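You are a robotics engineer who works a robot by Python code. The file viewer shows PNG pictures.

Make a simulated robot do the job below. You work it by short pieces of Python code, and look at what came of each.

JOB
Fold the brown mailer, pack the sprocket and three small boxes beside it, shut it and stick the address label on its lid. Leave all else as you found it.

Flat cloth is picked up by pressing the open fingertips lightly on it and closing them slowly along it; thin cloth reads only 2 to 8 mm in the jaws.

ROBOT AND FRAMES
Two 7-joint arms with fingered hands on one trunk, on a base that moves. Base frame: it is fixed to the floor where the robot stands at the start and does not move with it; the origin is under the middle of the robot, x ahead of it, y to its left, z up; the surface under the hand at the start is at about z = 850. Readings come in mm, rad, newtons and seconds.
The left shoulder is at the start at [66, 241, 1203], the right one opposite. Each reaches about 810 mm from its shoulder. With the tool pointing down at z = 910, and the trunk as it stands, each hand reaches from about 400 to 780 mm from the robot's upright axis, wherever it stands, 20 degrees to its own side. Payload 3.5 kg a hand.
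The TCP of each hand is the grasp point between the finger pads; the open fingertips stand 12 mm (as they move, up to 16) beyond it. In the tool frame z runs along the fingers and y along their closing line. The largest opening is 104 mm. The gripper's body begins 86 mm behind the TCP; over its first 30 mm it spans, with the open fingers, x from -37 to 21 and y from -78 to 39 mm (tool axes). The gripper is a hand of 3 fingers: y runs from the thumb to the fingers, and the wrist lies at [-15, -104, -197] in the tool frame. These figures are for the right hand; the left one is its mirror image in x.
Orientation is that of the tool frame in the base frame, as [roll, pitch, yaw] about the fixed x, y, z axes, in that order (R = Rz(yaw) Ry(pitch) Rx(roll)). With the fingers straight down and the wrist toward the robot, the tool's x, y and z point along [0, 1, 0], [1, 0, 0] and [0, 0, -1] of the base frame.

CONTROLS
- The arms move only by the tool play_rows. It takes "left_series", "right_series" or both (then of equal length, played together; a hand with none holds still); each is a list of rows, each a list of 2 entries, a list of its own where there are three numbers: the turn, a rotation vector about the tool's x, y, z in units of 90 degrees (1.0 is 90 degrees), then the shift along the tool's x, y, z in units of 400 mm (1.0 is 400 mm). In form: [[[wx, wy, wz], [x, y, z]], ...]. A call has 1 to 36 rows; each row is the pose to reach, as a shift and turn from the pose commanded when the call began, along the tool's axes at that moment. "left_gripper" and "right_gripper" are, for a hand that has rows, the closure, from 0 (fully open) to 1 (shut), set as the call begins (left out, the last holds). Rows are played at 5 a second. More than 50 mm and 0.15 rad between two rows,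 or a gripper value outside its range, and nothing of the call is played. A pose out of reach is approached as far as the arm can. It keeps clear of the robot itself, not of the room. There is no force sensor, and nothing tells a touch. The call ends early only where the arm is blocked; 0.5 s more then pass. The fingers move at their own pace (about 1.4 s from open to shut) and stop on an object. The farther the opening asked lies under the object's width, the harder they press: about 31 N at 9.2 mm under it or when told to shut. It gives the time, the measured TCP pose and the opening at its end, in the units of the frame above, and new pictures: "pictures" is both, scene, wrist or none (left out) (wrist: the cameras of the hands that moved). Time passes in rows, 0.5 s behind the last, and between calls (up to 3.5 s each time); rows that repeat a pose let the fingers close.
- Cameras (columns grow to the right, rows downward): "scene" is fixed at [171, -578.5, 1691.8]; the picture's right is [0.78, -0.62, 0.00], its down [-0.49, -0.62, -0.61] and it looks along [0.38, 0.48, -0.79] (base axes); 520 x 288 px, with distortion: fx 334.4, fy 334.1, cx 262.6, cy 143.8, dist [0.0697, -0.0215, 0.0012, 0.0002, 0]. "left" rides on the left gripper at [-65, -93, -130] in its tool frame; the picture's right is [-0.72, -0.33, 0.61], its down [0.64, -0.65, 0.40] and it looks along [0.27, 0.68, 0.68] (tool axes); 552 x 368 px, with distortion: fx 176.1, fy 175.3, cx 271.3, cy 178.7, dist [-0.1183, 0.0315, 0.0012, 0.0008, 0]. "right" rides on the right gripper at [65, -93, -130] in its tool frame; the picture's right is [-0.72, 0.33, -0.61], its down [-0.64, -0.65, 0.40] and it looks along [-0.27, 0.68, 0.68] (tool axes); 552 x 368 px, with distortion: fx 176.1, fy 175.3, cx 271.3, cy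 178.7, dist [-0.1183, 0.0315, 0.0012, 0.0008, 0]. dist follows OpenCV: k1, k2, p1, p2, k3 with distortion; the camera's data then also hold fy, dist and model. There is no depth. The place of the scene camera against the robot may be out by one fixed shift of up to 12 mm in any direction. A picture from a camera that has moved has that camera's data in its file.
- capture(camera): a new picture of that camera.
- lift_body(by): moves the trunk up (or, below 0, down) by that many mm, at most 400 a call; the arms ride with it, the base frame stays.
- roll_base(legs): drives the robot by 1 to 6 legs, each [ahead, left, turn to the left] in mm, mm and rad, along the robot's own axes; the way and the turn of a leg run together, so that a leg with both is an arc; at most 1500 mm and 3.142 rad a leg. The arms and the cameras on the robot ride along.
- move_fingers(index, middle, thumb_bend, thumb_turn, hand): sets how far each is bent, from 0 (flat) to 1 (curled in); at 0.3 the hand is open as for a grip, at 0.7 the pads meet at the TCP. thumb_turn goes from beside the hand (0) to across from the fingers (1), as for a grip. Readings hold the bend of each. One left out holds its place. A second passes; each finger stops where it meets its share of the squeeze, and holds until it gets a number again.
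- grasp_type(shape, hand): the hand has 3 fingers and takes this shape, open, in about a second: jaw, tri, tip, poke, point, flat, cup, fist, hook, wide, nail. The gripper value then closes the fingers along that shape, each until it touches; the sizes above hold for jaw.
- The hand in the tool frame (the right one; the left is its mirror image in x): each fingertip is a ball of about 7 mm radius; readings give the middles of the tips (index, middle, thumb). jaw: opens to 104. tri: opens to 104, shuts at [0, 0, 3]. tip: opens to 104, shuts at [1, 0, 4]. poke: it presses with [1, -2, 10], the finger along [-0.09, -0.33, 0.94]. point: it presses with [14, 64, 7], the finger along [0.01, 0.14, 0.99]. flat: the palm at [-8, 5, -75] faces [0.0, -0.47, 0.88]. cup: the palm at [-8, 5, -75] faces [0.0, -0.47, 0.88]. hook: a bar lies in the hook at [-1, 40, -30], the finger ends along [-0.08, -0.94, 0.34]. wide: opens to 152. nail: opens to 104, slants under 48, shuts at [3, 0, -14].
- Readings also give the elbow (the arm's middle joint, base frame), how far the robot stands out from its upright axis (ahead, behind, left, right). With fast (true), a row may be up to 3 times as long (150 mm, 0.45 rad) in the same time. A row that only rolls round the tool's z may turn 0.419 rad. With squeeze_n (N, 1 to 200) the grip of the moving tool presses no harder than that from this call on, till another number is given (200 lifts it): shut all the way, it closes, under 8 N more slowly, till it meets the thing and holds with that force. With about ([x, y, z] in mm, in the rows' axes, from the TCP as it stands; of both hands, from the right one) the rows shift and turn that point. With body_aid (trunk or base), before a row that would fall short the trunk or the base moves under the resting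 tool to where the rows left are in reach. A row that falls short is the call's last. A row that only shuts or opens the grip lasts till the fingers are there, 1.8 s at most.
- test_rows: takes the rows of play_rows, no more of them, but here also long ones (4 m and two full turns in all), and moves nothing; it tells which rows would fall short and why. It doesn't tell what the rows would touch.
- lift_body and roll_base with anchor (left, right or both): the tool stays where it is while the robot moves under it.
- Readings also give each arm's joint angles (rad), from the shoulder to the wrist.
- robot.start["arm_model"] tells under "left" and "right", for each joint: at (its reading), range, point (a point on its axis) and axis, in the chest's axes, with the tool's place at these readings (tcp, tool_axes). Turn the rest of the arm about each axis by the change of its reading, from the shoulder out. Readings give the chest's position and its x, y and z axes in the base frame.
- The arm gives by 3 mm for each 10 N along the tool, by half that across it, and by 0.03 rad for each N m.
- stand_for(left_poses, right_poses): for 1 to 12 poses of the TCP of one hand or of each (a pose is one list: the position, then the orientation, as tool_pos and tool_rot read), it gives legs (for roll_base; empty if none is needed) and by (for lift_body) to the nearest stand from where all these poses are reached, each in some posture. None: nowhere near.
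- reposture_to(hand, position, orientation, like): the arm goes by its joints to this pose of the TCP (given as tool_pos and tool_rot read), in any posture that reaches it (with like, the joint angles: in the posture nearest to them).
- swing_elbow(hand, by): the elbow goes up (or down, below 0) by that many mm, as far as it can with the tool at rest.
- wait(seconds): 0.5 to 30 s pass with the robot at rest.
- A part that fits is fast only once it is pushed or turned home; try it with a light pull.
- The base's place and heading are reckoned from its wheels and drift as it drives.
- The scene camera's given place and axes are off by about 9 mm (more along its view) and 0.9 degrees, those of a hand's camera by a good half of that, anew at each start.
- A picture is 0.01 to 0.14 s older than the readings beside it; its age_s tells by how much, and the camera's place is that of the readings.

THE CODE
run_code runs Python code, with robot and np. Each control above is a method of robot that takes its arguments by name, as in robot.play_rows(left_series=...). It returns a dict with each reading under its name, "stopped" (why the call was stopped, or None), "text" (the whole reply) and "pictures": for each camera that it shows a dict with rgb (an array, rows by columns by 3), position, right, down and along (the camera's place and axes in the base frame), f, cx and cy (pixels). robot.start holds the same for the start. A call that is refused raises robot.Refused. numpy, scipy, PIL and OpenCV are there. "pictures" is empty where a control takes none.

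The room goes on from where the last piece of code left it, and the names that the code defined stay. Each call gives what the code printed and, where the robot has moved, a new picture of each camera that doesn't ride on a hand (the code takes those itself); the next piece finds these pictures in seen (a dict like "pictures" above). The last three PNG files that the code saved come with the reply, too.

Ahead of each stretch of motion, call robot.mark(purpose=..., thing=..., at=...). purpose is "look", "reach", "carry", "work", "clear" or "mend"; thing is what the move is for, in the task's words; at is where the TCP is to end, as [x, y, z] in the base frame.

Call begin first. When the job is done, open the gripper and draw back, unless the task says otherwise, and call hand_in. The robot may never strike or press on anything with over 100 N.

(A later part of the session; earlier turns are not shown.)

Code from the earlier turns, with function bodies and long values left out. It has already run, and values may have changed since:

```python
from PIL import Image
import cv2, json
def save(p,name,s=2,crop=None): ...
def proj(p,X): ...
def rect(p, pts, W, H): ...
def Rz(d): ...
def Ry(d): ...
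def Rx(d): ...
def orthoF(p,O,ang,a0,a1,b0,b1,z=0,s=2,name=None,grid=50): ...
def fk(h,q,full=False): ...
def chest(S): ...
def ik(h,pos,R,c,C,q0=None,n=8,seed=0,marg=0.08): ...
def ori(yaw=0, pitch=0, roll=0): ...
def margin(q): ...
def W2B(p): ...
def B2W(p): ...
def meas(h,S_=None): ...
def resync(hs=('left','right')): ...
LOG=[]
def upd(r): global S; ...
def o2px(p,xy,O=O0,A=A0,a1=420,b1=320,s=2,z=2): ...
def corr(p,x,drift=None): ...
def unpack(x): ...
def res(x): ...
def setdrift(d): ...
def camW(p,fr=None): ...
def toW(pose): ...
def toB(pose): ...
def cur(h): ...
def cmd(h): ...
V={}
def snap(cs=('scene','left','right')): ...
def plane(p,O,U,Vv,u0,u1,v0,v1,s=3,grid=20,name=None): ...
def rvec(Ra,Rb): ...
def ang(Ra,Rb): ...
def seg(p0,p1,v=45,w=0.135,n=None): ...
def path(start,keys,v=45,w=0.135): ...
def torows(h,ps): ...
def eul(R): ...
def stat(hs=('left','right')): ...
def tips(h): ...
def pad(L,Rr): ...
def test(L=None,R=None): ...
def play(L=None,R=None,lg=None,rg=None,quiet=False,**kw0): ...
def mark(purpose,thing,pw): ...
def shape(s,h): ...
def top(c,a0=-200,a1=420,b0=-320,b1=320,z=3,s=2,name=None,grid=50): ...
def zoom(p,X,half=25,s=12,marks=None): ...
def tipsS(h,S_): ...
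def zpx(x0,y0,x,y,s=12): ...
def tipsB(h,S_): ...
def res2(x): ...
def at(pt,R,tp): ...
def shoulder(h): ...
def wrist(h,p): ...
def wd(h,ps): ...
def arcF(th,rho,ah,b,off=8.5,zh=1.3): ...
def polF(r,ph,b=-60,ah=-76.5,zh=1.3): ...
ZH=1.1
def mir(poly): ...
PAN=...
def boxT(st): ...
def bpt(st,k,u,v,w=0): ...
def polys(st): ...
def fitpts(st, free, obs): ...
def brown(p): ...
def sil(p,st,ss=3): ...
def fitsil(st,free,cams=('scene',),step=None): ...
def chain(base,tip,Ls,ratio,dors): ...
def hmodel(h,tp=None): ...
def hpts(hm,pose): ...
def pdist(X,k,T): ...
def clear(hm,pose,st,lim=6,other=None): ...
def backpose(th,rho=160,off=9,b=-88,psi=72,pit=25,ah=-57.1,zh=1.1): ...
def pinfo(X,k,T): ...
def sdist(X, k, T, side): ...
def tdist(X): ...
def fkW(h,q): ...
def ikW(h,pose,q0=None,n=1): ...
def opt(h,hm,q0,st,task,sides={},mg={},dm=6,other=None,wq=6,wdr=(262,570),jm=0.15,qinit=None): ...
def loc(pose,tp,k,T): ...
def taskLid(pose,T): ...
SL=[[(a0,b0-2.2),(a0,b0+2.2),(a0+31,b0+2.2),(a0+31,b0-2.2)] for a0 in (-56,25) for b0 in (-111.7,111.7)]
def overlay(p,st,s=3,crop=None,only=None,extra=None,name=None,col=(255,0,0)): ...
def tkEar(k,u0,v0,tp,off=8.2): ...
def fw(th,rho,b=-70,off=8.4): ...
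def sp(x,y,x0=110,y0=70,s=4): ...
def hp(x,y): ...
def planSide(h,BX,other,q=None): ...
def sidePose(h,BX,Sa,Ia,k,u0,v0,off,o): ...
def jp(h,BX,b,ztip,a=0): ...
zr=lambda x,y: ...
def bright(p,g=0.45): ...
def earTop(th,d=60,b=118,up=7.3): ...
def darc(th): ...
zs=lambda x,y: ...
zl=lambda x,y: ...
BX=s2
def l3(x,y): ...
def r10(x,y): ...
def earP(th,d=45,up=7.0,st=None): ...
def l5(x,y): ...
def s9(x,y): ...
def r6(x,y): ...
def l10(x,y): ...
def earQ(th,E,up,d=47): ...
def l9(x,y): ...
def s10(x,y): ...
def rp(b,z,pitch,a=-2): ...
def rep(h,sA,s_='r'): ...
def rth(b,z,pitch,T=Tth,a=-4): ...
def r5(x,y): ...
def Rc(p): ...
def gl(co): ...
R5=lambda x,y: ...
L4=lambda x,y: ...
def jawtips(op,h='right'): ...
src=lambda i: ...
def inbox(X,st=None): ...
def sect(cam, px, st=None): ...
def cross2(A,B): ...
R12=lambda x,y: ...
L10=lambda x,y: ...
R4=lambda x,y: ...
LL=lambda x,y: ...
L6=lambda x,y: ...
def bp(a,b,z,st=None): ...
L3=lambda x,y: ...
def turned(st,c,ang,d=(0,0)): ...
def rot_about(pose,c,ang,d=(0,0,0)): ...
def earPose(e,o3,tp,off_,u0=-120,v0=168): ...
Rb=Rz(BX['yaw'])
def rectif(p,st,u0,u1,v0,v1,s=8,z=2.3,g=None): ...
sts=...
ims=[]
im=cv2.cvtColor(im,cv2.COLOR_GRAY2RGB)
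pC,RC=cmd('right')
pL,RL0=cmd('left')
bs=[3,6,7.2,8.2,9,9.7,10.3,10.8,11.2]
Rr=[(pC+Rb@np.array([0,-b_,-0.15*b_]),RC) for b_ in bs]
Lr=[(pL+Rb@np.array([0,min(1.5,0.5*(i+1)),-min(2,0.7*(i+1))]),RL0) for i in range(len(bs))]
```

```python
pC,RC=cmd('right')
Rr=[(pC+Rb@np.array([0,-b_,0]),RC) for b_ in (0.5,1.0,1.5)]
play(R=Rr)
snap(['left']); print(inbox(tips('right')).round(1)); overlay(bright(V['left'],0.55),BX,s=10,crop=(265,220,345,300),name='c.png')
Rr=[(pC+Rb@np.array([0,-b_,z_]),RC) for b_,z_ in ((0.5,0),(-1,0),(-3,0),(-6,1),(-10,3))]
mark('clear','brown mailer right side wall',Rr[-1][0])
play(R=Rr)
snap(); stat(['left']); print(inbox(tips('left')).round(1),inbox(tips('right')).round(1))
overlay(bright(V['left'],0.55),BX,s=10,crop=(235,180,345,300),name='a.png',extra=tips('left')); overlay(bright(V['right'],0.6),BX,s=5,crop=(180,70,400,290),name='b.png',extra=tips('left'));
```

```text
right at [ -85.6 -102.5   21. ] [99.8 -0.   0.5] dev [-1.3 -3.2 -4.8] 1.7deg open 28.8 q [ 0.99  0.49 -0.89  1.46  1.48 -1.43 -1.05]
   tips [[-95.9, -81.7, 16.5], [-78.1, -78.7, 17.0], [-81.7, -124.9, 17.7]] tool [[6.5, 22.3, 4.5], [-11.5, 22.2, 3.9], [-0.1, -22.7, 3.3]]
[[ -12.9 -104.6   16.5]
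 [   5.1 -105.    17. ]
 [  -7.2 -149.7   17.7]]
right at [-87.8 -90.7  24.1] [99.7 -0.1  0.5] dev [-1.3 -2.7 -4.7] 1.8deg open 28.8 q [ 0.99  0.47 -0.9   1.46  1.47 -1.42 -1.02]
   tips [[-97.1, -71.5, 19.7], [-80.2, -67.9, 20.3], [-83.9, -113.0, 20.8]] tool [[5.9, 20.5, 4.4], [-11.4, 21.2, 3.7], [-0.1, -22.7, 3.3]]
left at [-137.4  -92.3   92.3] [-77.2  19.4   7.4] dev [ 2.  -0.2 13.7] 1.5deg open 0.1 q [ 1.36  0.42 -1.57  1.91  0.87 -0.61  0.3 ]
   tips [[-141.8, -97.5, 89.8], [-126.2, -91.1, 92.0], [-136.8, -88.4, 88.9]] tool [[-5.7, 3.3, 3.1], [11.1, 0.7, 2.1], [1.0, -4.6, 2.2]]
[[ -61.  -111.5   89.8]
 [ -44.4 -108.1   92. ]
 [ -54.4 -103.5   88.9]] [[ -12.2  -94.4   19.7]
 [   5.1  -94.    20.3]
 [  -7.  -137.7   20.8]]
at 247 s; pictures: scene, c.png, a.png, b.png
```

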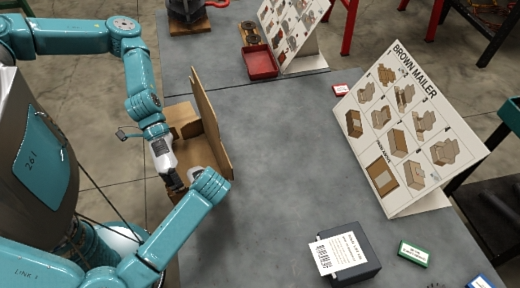

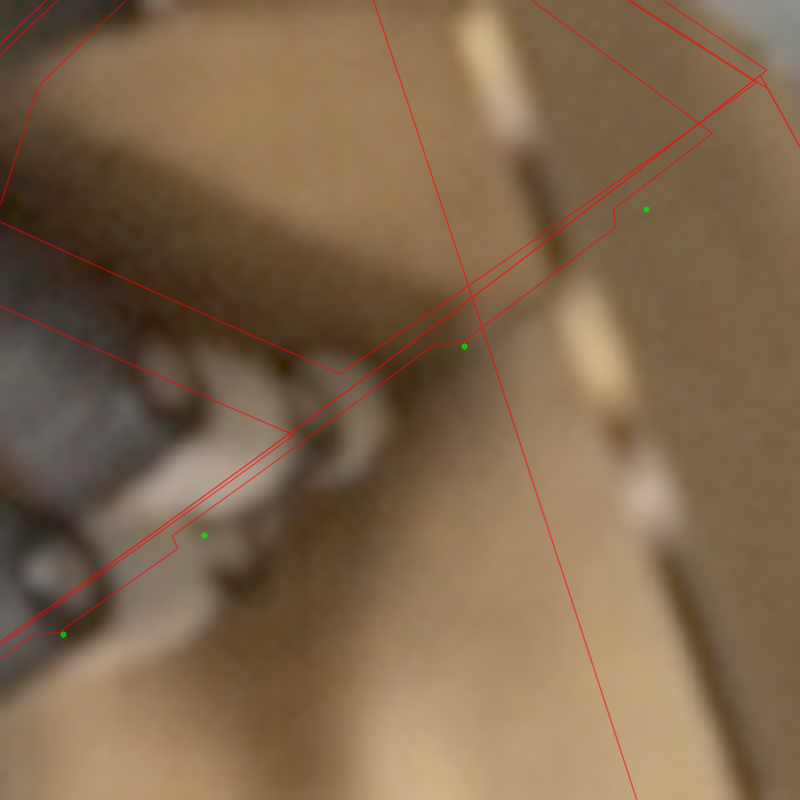

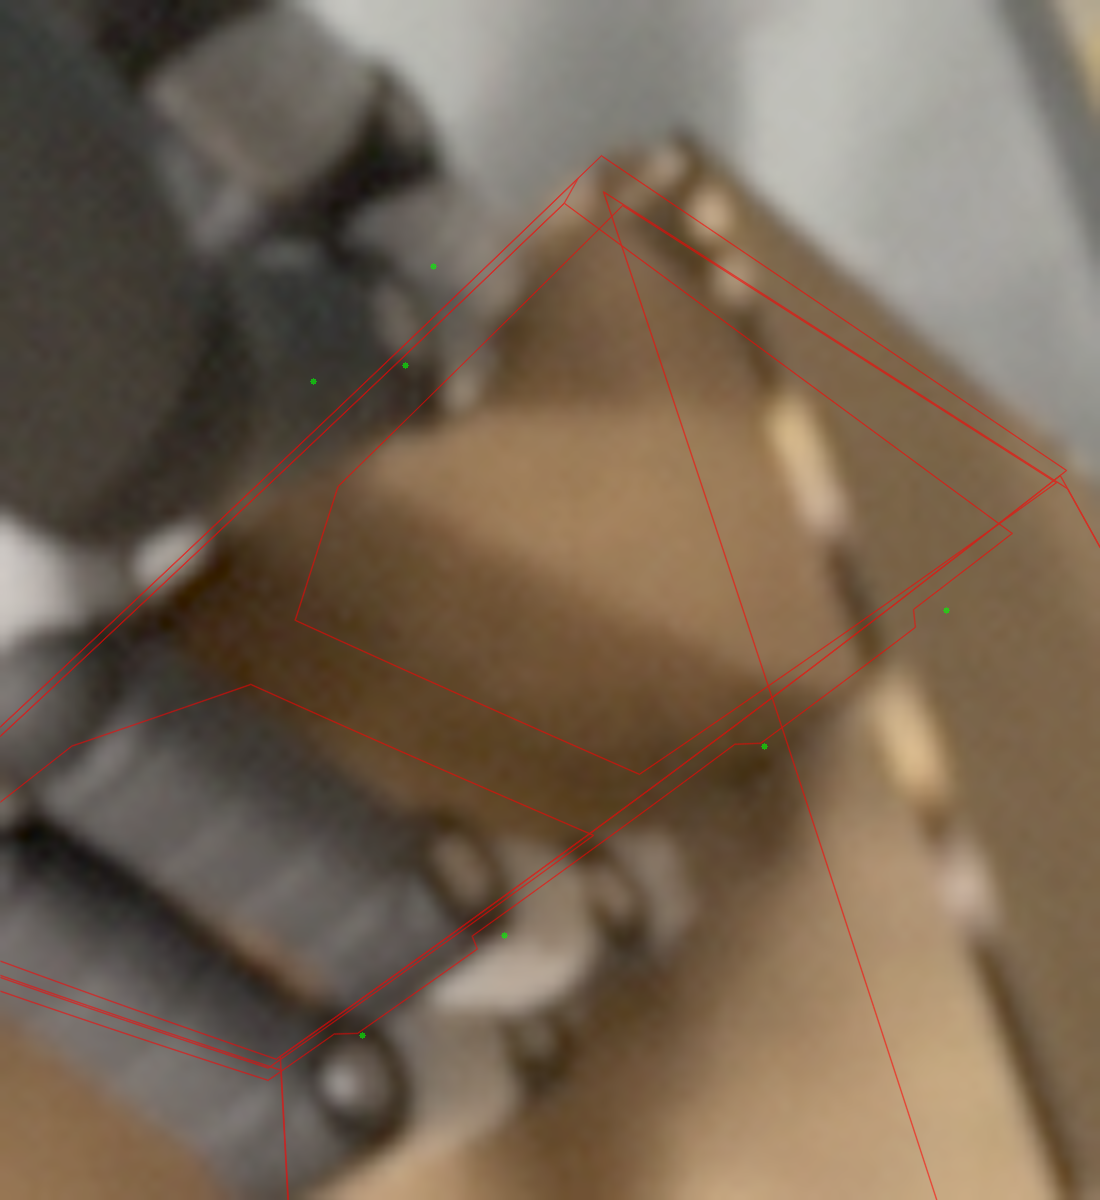

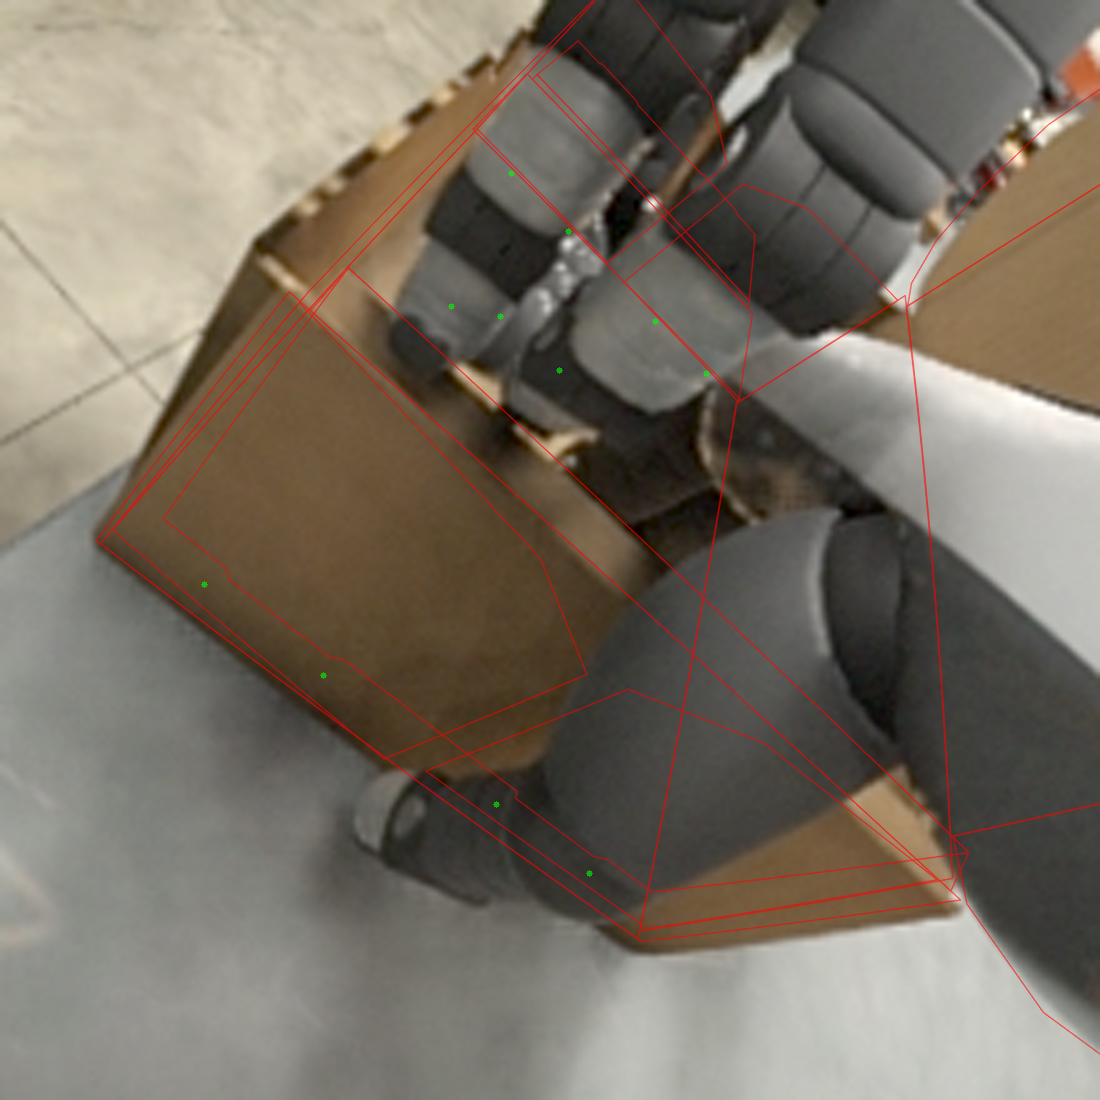

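```python
pL,RL0=cmd('left')
Lr=[(pL+Rb@np.array([0,b_,z_]),RL0) for b_,z_ in ((0.5,5),(1,10),(1.5,15),(4,24),(14,36))]
mark('clear','brown mailer right side wall',Lr[-1][0])
play(L=Lr)
snap(); stat(['right'])
overlay(bright(V['left'],0.55),BX,s=8,crop=(225,180,365,320),name='a.png',extra=tips('left')); overlay(bright(V['right'],0.6),BX,s=4,crop=(130,30,420,300),name='b.png',extra=tips('left'));
```

```text
left at [-140.   -78.1  119.4] [-77.1  18.4   7.4] dev [2.1 0.2 4.8] 0.6deg open 0.1 q [ 1.43  0.46 -1.54  1.98  0.94 -0.66  0.3 ]
   tips [[-145.2, -84.7, 115.9], [-128.8, -76.9, 119.1], [-139.2, -76.4, 117.4]] tool [[-6.9, 4.2, 4.2], [11.1, 0.7, 2.1], [0.9, -2.1, 1.5]]
right at [-87.4 -90.8  24.1] [99.7 -0.   0.5] dev [-0.9 -2.8 -4.7] 1.7deg open 28.9 q [ 0.99  0.47 -0.9   1.47  1.47 -1.42 -1.02]
   tips [[-96.7, -71.6, 19.7], [-79.8, -68.0, 20.3], [-83.5, -113.2, 20.8]] tool [[5.9, 20.5, 4.4], [-11.4, 21.2, 3.7], [-0.1, -22.7, 3.3]]
at 248 s; pictures: scene, a.png, b.png
```

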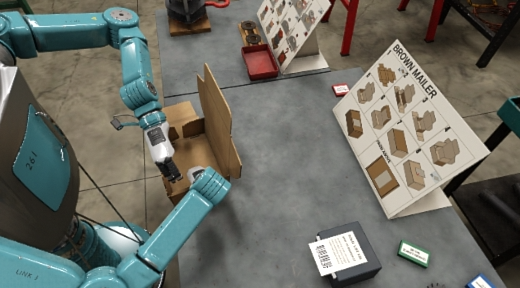

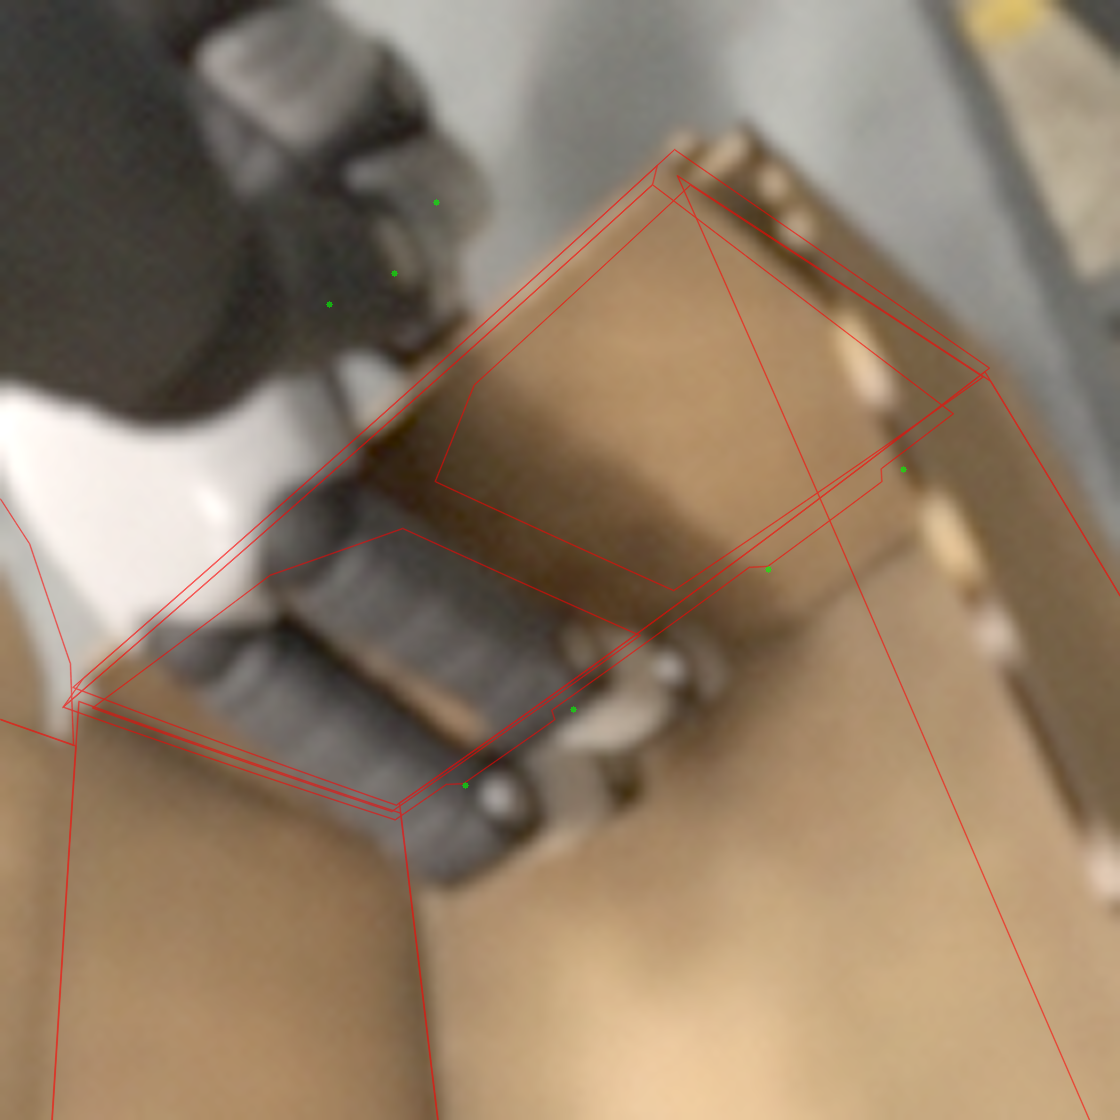

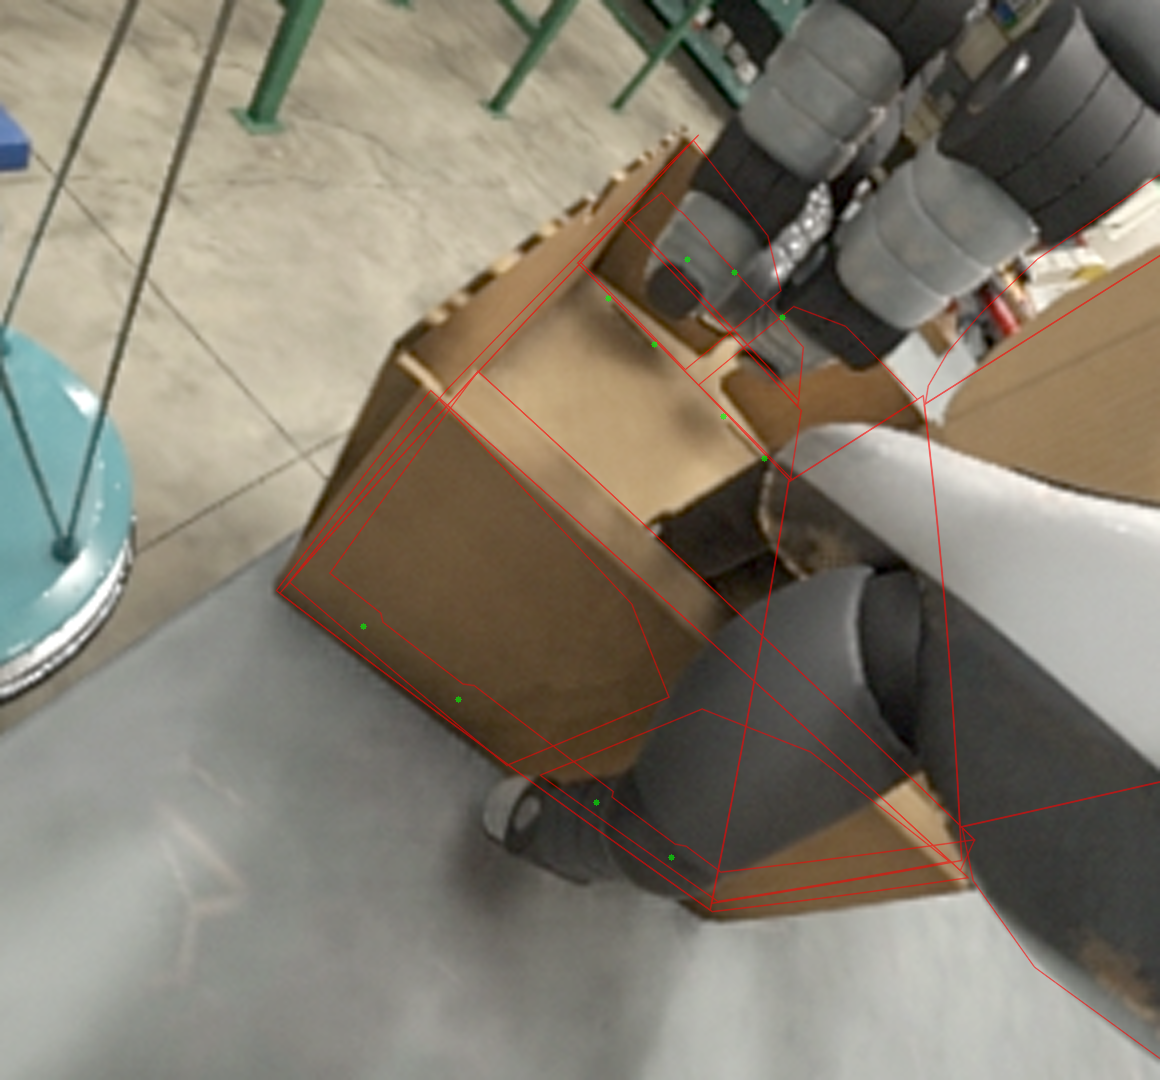

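```python
obs=[(V['right'],'Sr',-77.5,-118,R4(277,590)),(V['right'],'Sr',77.5,-118,R4(716,920)),(V['right'],'Sr',-77.5,-197,R4(428,394)),(V['right'],'Sr',77.5,-197,R4(970,886)),
(V['right'],'F',-154.6,-115.8,R4(396,346)),(V['right'],'EBl',79,187,R4(722,382)),(V['right'],'F',-154.6,115.8,R4(685,130)),(V['right'],'B',155,115.8,R4(930,422)),(V['right'],'base',-56,111.7,R4(608,300)),(V['right'],'base',-25,111.7,R4(655,347))]
st=dict(BX); st.update(F=82,B=81)
o_=fitpts(st,['a','b','yaw','F','B','EBl','Sr'],obs)
BX.update(o_); Rb=Rz(BX['yaw']); oth=(hmodel('right'),cur('right'))
print(inbox(tips('right')).round(1))
overlay(V['scene'],BX,6,(120,50,260,220),name='a.png'); overlay(bright(V['right'],0.6),BX,s=4,crop=(130,30,420,300),name='b.png');
```

```text
{'a': -100.7, 'b': 23.0, 'yaw': 10.1, 'F': 82.9, 'B': 81.9, 'EBl': 93.5, 'Sr': 88.4} res [-0.  -0.  -1.4 -0.8  0.4 -0.3 -0.5  0.5  0.2  0.8 -1.  -0.3 -0.3 -2.   2.3 -0.4  0.5  1.   0.2  0.8]
[[ -12.7  -93.9   19.7]
 [   4.6  -93.3   20.3]
 [  -6.9 -137.1   20.8]]
at 248 s; pictures: a.png, b.png
```

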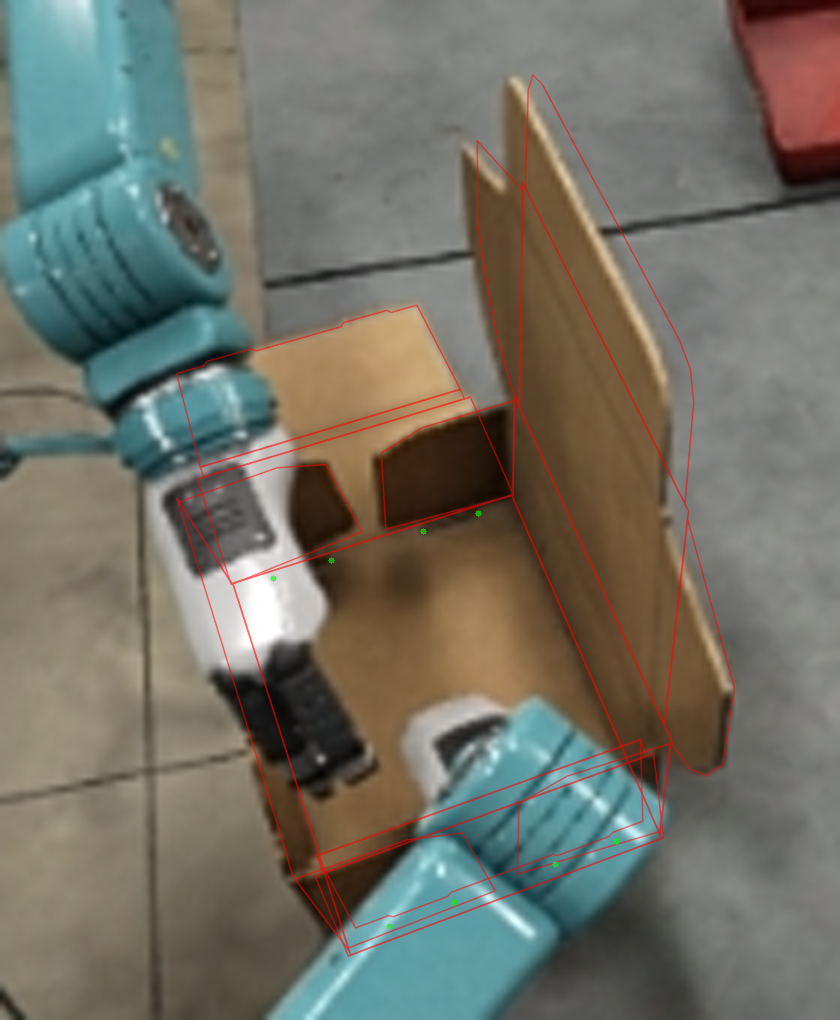

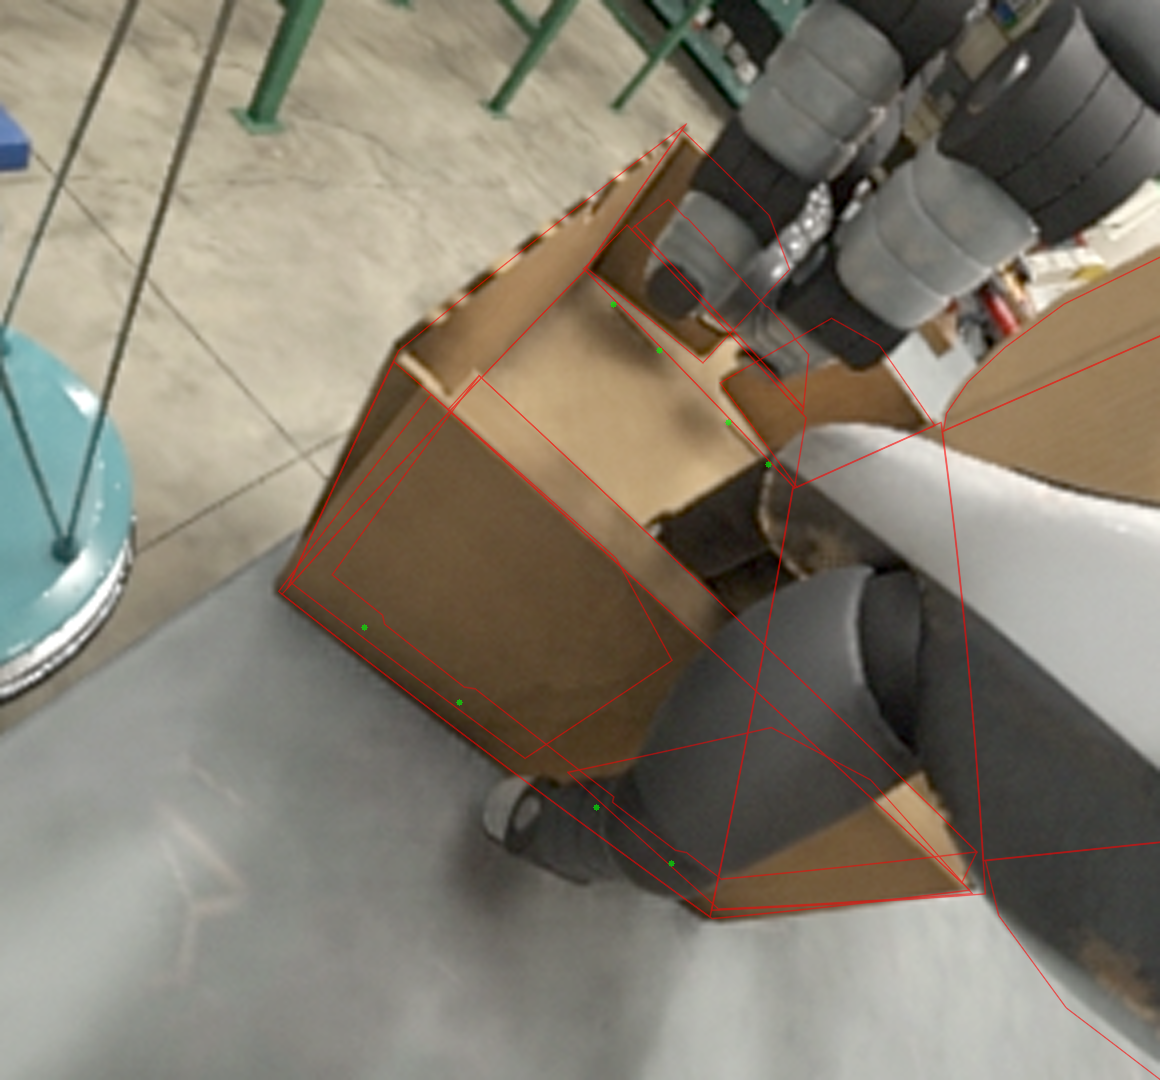

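```python
import inspect
snap(['scene','left','right'])
print(BX)
save(V['scene'],'s.png',2); save(bright(V['left'],0.7),'l.png',2); save(bright(V['right'],0.7),'r.png',2)
```

```text
{'a': -100.7, 'b': 23.0, 'yaw': 10.1, 'z': 0, 'tilt': 0, 'roll': 0, 'B': 81.9, 'L': 0, 'Dr': 4, 'EBr': 89.7, 'F': 82.9, 'EFr': 86.8, 'Sr': 88.4, 'Pr': 63, 'Ir': 116, 'EBl': 93.5, 'EFl': 90}
at 248 s; pictures: s.png, l.png, r.png
```

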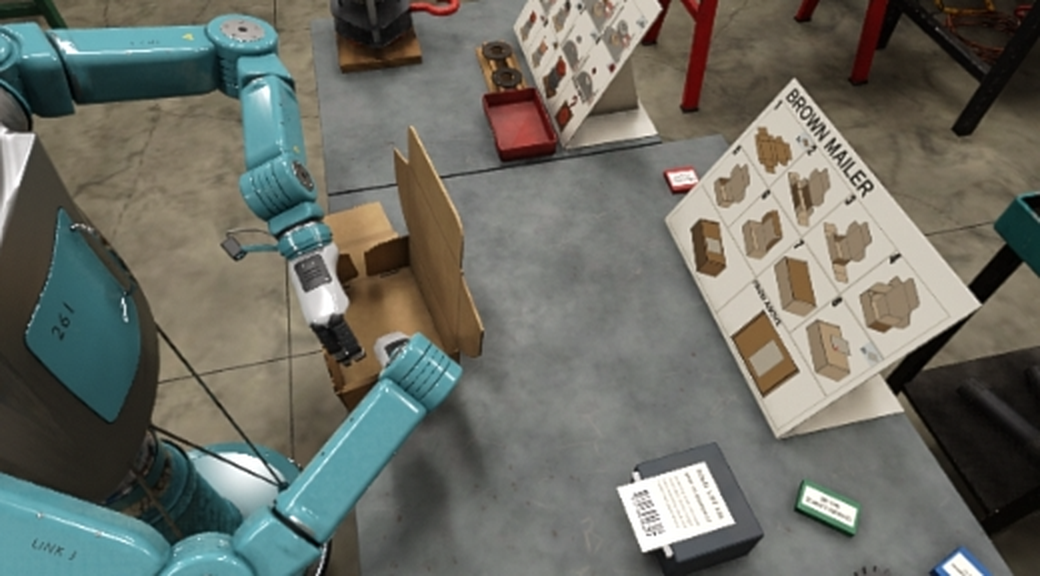

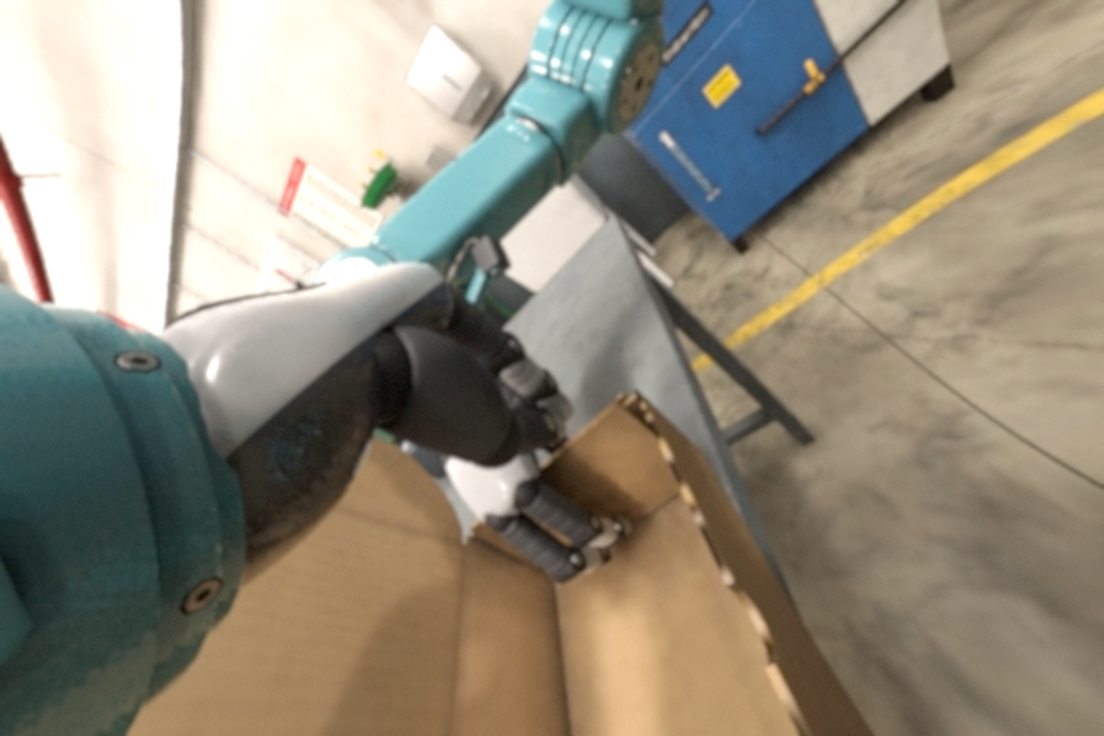

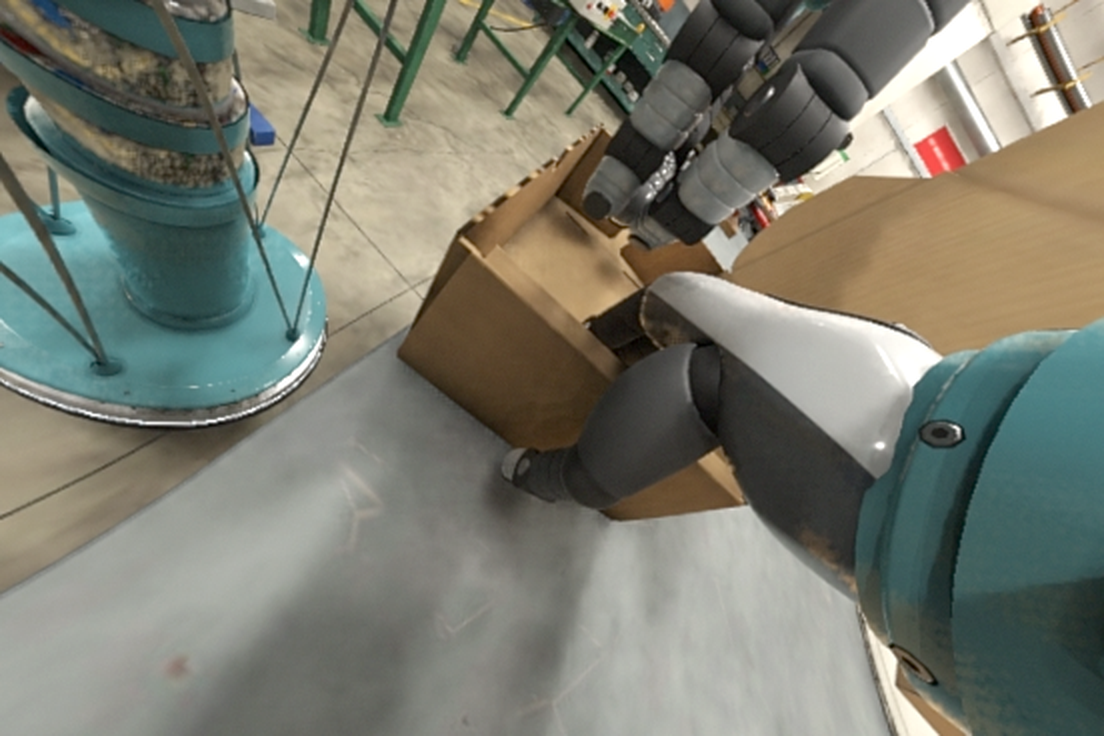

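```python
for k,v in PAN.items(): print(k,v)
print(SL)
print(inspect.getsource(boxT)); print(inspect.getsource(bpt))
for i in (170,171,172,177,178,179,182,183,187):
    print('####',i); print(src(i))
save(bright(V['right'],0.6),'a.png',s=8,crop=(190,50,340,190))
save(bright(V['left'],0.6),'b.png',s=8,crop=(220,180,370,320))
save(V['scene'],'c.png',s=8,crop=(140,50,260,220))
```

```text
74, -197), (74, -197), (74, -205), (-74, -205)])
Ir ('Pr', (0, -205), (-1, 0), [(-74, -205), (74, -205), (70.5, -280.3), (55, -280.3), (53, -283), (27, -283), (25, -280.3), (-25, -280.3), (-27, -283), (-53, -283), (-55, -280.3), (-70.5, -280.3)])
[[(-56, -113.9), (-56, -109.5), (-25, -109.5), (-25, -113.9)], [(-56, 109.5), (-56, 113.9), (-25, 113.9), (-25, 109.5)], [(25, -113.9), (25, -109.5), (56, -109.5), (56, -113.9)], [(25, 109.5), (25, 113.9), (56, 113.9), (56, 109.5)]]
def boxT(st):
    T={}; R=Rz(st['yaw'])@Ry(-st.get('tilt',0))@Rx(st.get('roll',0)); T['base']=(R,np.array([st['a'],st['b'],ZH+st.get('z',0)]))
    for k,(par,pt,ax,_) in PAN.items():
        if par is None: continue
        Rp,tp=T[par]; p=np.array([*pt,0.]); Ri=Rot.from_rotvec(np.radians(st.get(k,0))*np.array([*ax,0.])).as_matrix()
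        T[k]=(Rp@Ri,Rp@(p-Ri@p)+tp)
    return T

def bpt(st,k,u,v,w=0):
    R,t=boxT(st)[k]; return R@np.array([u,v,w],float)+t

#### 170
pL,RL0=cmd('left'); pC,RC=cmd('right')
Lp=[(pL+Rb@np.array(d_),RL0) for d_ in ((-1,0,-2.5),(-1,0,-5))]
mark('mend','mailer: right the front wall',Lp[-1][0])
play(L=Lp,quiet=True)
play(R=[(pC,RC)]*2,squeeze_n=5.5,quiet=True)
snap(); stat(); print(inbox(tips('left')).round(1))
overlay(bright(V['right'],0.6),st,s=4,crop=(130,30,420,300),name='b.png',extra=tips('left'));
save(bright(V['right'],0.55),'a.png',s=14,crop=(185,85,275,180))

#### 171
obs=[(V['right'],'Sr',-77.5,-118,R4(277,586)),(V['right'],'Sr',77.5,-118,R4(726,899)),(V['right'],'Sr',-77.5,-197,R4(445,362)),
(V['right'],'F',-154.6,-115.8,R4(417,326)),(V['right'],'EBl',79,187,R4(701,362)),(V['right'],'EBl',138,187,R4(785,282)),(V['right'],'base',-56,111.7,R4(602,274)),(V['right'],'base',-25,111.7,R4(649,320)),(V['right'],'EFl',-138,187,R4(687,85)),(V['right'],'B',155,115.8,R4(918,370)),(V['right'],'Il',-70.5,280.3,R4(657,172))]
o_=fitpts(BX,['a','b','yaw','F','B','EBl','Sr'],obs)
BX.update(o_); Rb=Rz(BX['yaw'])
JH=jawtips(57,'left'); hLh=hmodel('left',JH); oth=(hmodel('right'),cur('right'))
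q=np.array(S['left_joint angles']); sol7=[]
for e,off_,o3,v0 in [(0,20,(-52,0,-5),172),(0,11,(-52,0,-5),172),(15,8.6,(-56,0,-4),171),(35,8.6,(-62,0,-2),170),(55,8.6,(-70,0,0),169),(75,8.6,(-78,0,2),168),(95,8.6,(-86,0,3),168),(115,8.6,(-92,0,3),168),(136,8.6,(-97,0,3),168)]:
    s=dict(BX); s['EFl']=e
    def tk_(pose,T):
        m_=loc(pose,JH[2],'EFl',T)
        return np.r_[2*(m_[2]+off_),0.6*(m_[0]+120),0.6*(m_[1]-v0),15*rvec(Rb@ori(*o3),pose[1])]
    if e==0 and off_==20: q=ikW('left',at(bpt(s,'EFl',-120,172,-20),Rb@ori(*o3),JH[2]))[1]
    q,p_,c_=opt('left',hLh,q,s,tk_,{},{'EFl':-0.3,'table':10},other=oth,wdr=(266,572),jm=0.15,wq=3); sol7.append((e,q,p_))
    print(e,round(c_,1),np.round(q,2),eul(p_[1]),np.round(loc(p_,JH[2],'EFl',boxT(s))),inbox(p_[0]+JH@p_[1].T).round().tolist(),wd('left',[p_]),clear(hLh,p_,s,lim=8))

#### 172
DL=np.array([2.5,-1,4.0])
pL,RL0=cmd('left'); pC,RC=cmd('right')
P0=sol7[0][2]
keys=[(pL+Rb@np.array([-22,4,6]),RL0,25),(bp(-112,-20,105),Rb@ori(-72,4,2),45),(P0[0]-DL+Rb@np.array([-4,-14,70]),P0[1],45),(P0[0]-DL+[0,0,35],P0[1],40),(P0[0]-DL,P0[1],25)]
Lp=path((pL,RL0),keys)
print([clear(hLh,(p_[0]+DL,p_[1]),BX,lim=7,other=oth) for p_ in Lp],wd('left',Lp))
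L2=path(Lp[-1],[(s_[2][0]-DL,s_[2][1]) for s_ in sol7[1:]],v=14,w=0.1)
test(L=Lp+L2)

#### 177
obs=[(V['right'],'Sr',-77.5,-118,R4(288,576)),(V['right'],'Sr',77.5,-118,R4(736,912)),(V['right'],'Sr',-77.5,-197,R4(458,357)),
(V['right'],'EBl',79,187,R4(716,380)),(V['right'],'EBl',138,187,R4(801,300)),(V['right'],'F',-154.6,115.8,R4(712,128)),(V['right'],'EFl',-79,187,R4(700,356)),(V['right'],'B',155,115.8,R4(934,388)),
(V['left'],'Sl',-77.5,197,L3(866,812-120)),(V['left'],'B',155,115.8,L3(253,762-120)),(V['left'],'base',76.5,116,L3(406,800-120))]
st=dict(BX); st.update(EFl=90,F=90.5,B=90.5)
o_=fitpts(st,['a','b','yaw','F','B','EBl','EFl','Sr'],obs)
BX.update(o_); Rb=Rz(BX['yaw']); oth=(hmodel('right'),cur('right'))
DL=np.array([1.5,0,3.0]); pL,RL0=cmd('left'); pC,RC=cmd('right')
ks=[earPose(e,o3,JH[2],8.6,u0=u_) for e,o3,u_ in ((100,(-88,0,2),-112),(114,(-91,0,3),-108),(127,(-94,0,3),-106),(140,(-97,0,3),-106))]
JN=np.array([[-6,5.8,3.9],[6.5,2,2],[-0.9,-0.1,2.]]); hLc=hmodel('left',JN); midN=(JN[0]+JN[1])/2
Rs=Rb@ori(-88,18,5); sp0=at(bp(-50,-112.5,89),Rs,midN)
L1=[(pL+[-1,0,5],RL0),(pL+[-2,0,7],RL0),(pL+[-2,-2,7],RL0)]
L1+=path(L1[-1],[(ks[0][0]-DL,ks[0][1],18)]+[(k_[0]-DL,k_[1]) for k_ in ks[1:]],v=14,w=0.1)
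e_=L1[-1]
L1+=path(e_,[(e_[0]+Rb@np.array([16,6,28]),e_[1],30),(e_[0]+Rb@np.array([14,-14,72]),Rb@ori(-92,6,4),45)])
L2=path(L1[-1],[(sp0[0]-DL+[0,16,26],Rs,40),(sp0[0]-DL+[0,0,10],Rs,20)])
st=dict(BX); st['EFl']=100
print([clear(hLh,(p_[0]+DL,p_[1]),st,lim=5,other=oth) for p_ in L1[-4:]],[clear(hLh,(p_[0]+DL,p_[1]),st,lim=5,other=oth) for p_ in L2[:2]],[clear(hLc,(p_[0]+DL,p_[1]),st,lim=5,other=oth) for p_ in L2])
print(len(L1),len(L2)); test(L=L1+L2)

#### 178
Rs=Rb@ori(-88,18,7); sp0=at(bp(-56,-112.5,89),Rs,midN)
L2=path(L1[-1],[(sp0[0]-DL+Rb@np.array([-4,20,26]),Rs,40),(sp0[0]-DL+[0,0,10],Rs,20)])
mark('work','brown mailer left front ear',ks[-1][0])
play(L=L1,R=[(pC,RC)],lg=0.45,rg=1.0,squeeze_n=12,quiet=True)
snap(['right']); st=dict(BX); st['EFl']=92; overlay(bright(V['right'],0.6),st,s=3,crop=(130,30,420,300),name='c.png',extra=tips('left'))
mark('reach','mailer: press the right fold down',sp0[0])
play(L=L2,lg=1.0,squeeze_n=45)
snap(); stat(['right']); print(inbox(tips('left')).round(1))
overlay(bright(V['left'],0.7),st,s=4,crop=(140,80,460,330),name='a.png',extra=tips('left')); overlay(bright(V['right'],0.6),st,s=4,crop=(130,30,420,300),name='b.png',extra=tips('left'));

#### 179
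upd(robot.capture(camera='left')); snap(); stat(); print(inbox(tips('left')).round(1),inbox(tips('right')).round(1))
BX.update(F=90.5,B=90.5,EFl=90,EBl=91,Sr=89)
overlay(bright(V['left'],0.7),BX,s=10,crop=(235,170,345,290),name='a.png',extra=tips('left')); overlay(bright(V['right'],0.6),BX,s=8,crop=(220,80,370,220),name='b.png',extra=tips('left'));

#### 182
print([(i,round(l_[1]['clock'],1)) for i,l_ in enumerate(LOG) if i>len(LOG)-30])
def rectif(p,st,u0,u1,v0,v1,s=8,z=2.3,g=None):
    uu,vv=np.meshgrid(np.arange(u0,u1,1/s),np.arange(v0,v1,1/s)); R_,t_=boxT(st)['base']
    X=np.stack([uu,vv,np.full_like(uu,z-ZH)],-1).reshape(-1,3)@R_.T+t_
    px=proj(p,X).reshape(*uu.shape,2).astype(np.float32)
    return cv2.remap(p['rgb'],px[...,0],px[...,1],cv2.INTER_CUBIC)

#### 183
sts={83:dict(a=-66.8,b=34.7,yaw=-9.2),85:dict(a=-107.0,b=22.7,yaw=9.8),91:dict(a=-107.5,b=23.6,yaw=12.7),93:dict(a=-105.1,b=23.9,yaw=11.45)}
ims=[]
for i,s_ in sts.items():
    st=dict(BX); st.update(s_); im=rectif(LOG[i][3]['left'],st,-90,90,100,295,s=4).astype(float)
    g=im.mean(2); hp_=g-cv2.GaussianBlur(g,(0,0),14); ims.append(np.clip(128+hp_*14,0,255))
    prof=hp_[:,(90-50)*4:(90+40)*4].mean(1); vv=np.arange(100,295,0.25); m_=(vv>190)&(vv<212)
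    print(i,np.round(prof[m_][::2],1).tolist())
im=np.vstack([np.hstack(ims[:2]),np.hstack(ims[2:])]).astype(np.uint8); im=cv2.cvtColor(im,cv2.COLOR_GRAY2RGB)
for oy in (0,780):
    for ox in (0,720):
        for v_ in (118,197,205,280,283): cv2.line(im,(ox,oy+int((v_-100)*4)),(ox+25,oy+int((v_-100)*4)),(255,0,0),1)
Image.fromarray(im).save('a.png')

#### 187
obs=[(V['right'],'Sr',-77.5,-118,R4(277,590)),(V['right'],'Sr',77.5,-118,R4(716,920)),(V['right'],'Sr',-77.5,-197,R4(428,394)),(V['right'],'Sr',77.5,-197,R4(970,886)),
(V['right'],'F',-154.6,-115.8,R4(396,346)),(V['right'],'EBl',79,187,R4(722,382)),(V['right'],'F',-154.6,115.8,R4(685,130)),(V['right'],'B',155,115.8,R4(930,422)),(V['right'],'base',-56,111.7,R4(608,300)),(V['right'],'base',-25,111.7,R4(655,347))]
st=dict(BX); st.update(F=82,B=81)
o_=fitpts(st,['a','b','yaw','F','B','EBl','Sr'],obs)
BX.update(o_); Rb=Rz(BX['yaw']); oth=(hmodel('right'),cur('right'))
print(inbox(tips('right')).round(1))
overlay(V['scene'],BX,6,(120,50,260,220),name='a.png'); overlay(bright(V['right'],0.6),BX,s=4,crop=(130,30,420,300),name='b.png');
at 248 s; pictures: a.png, b.png, c.png
```

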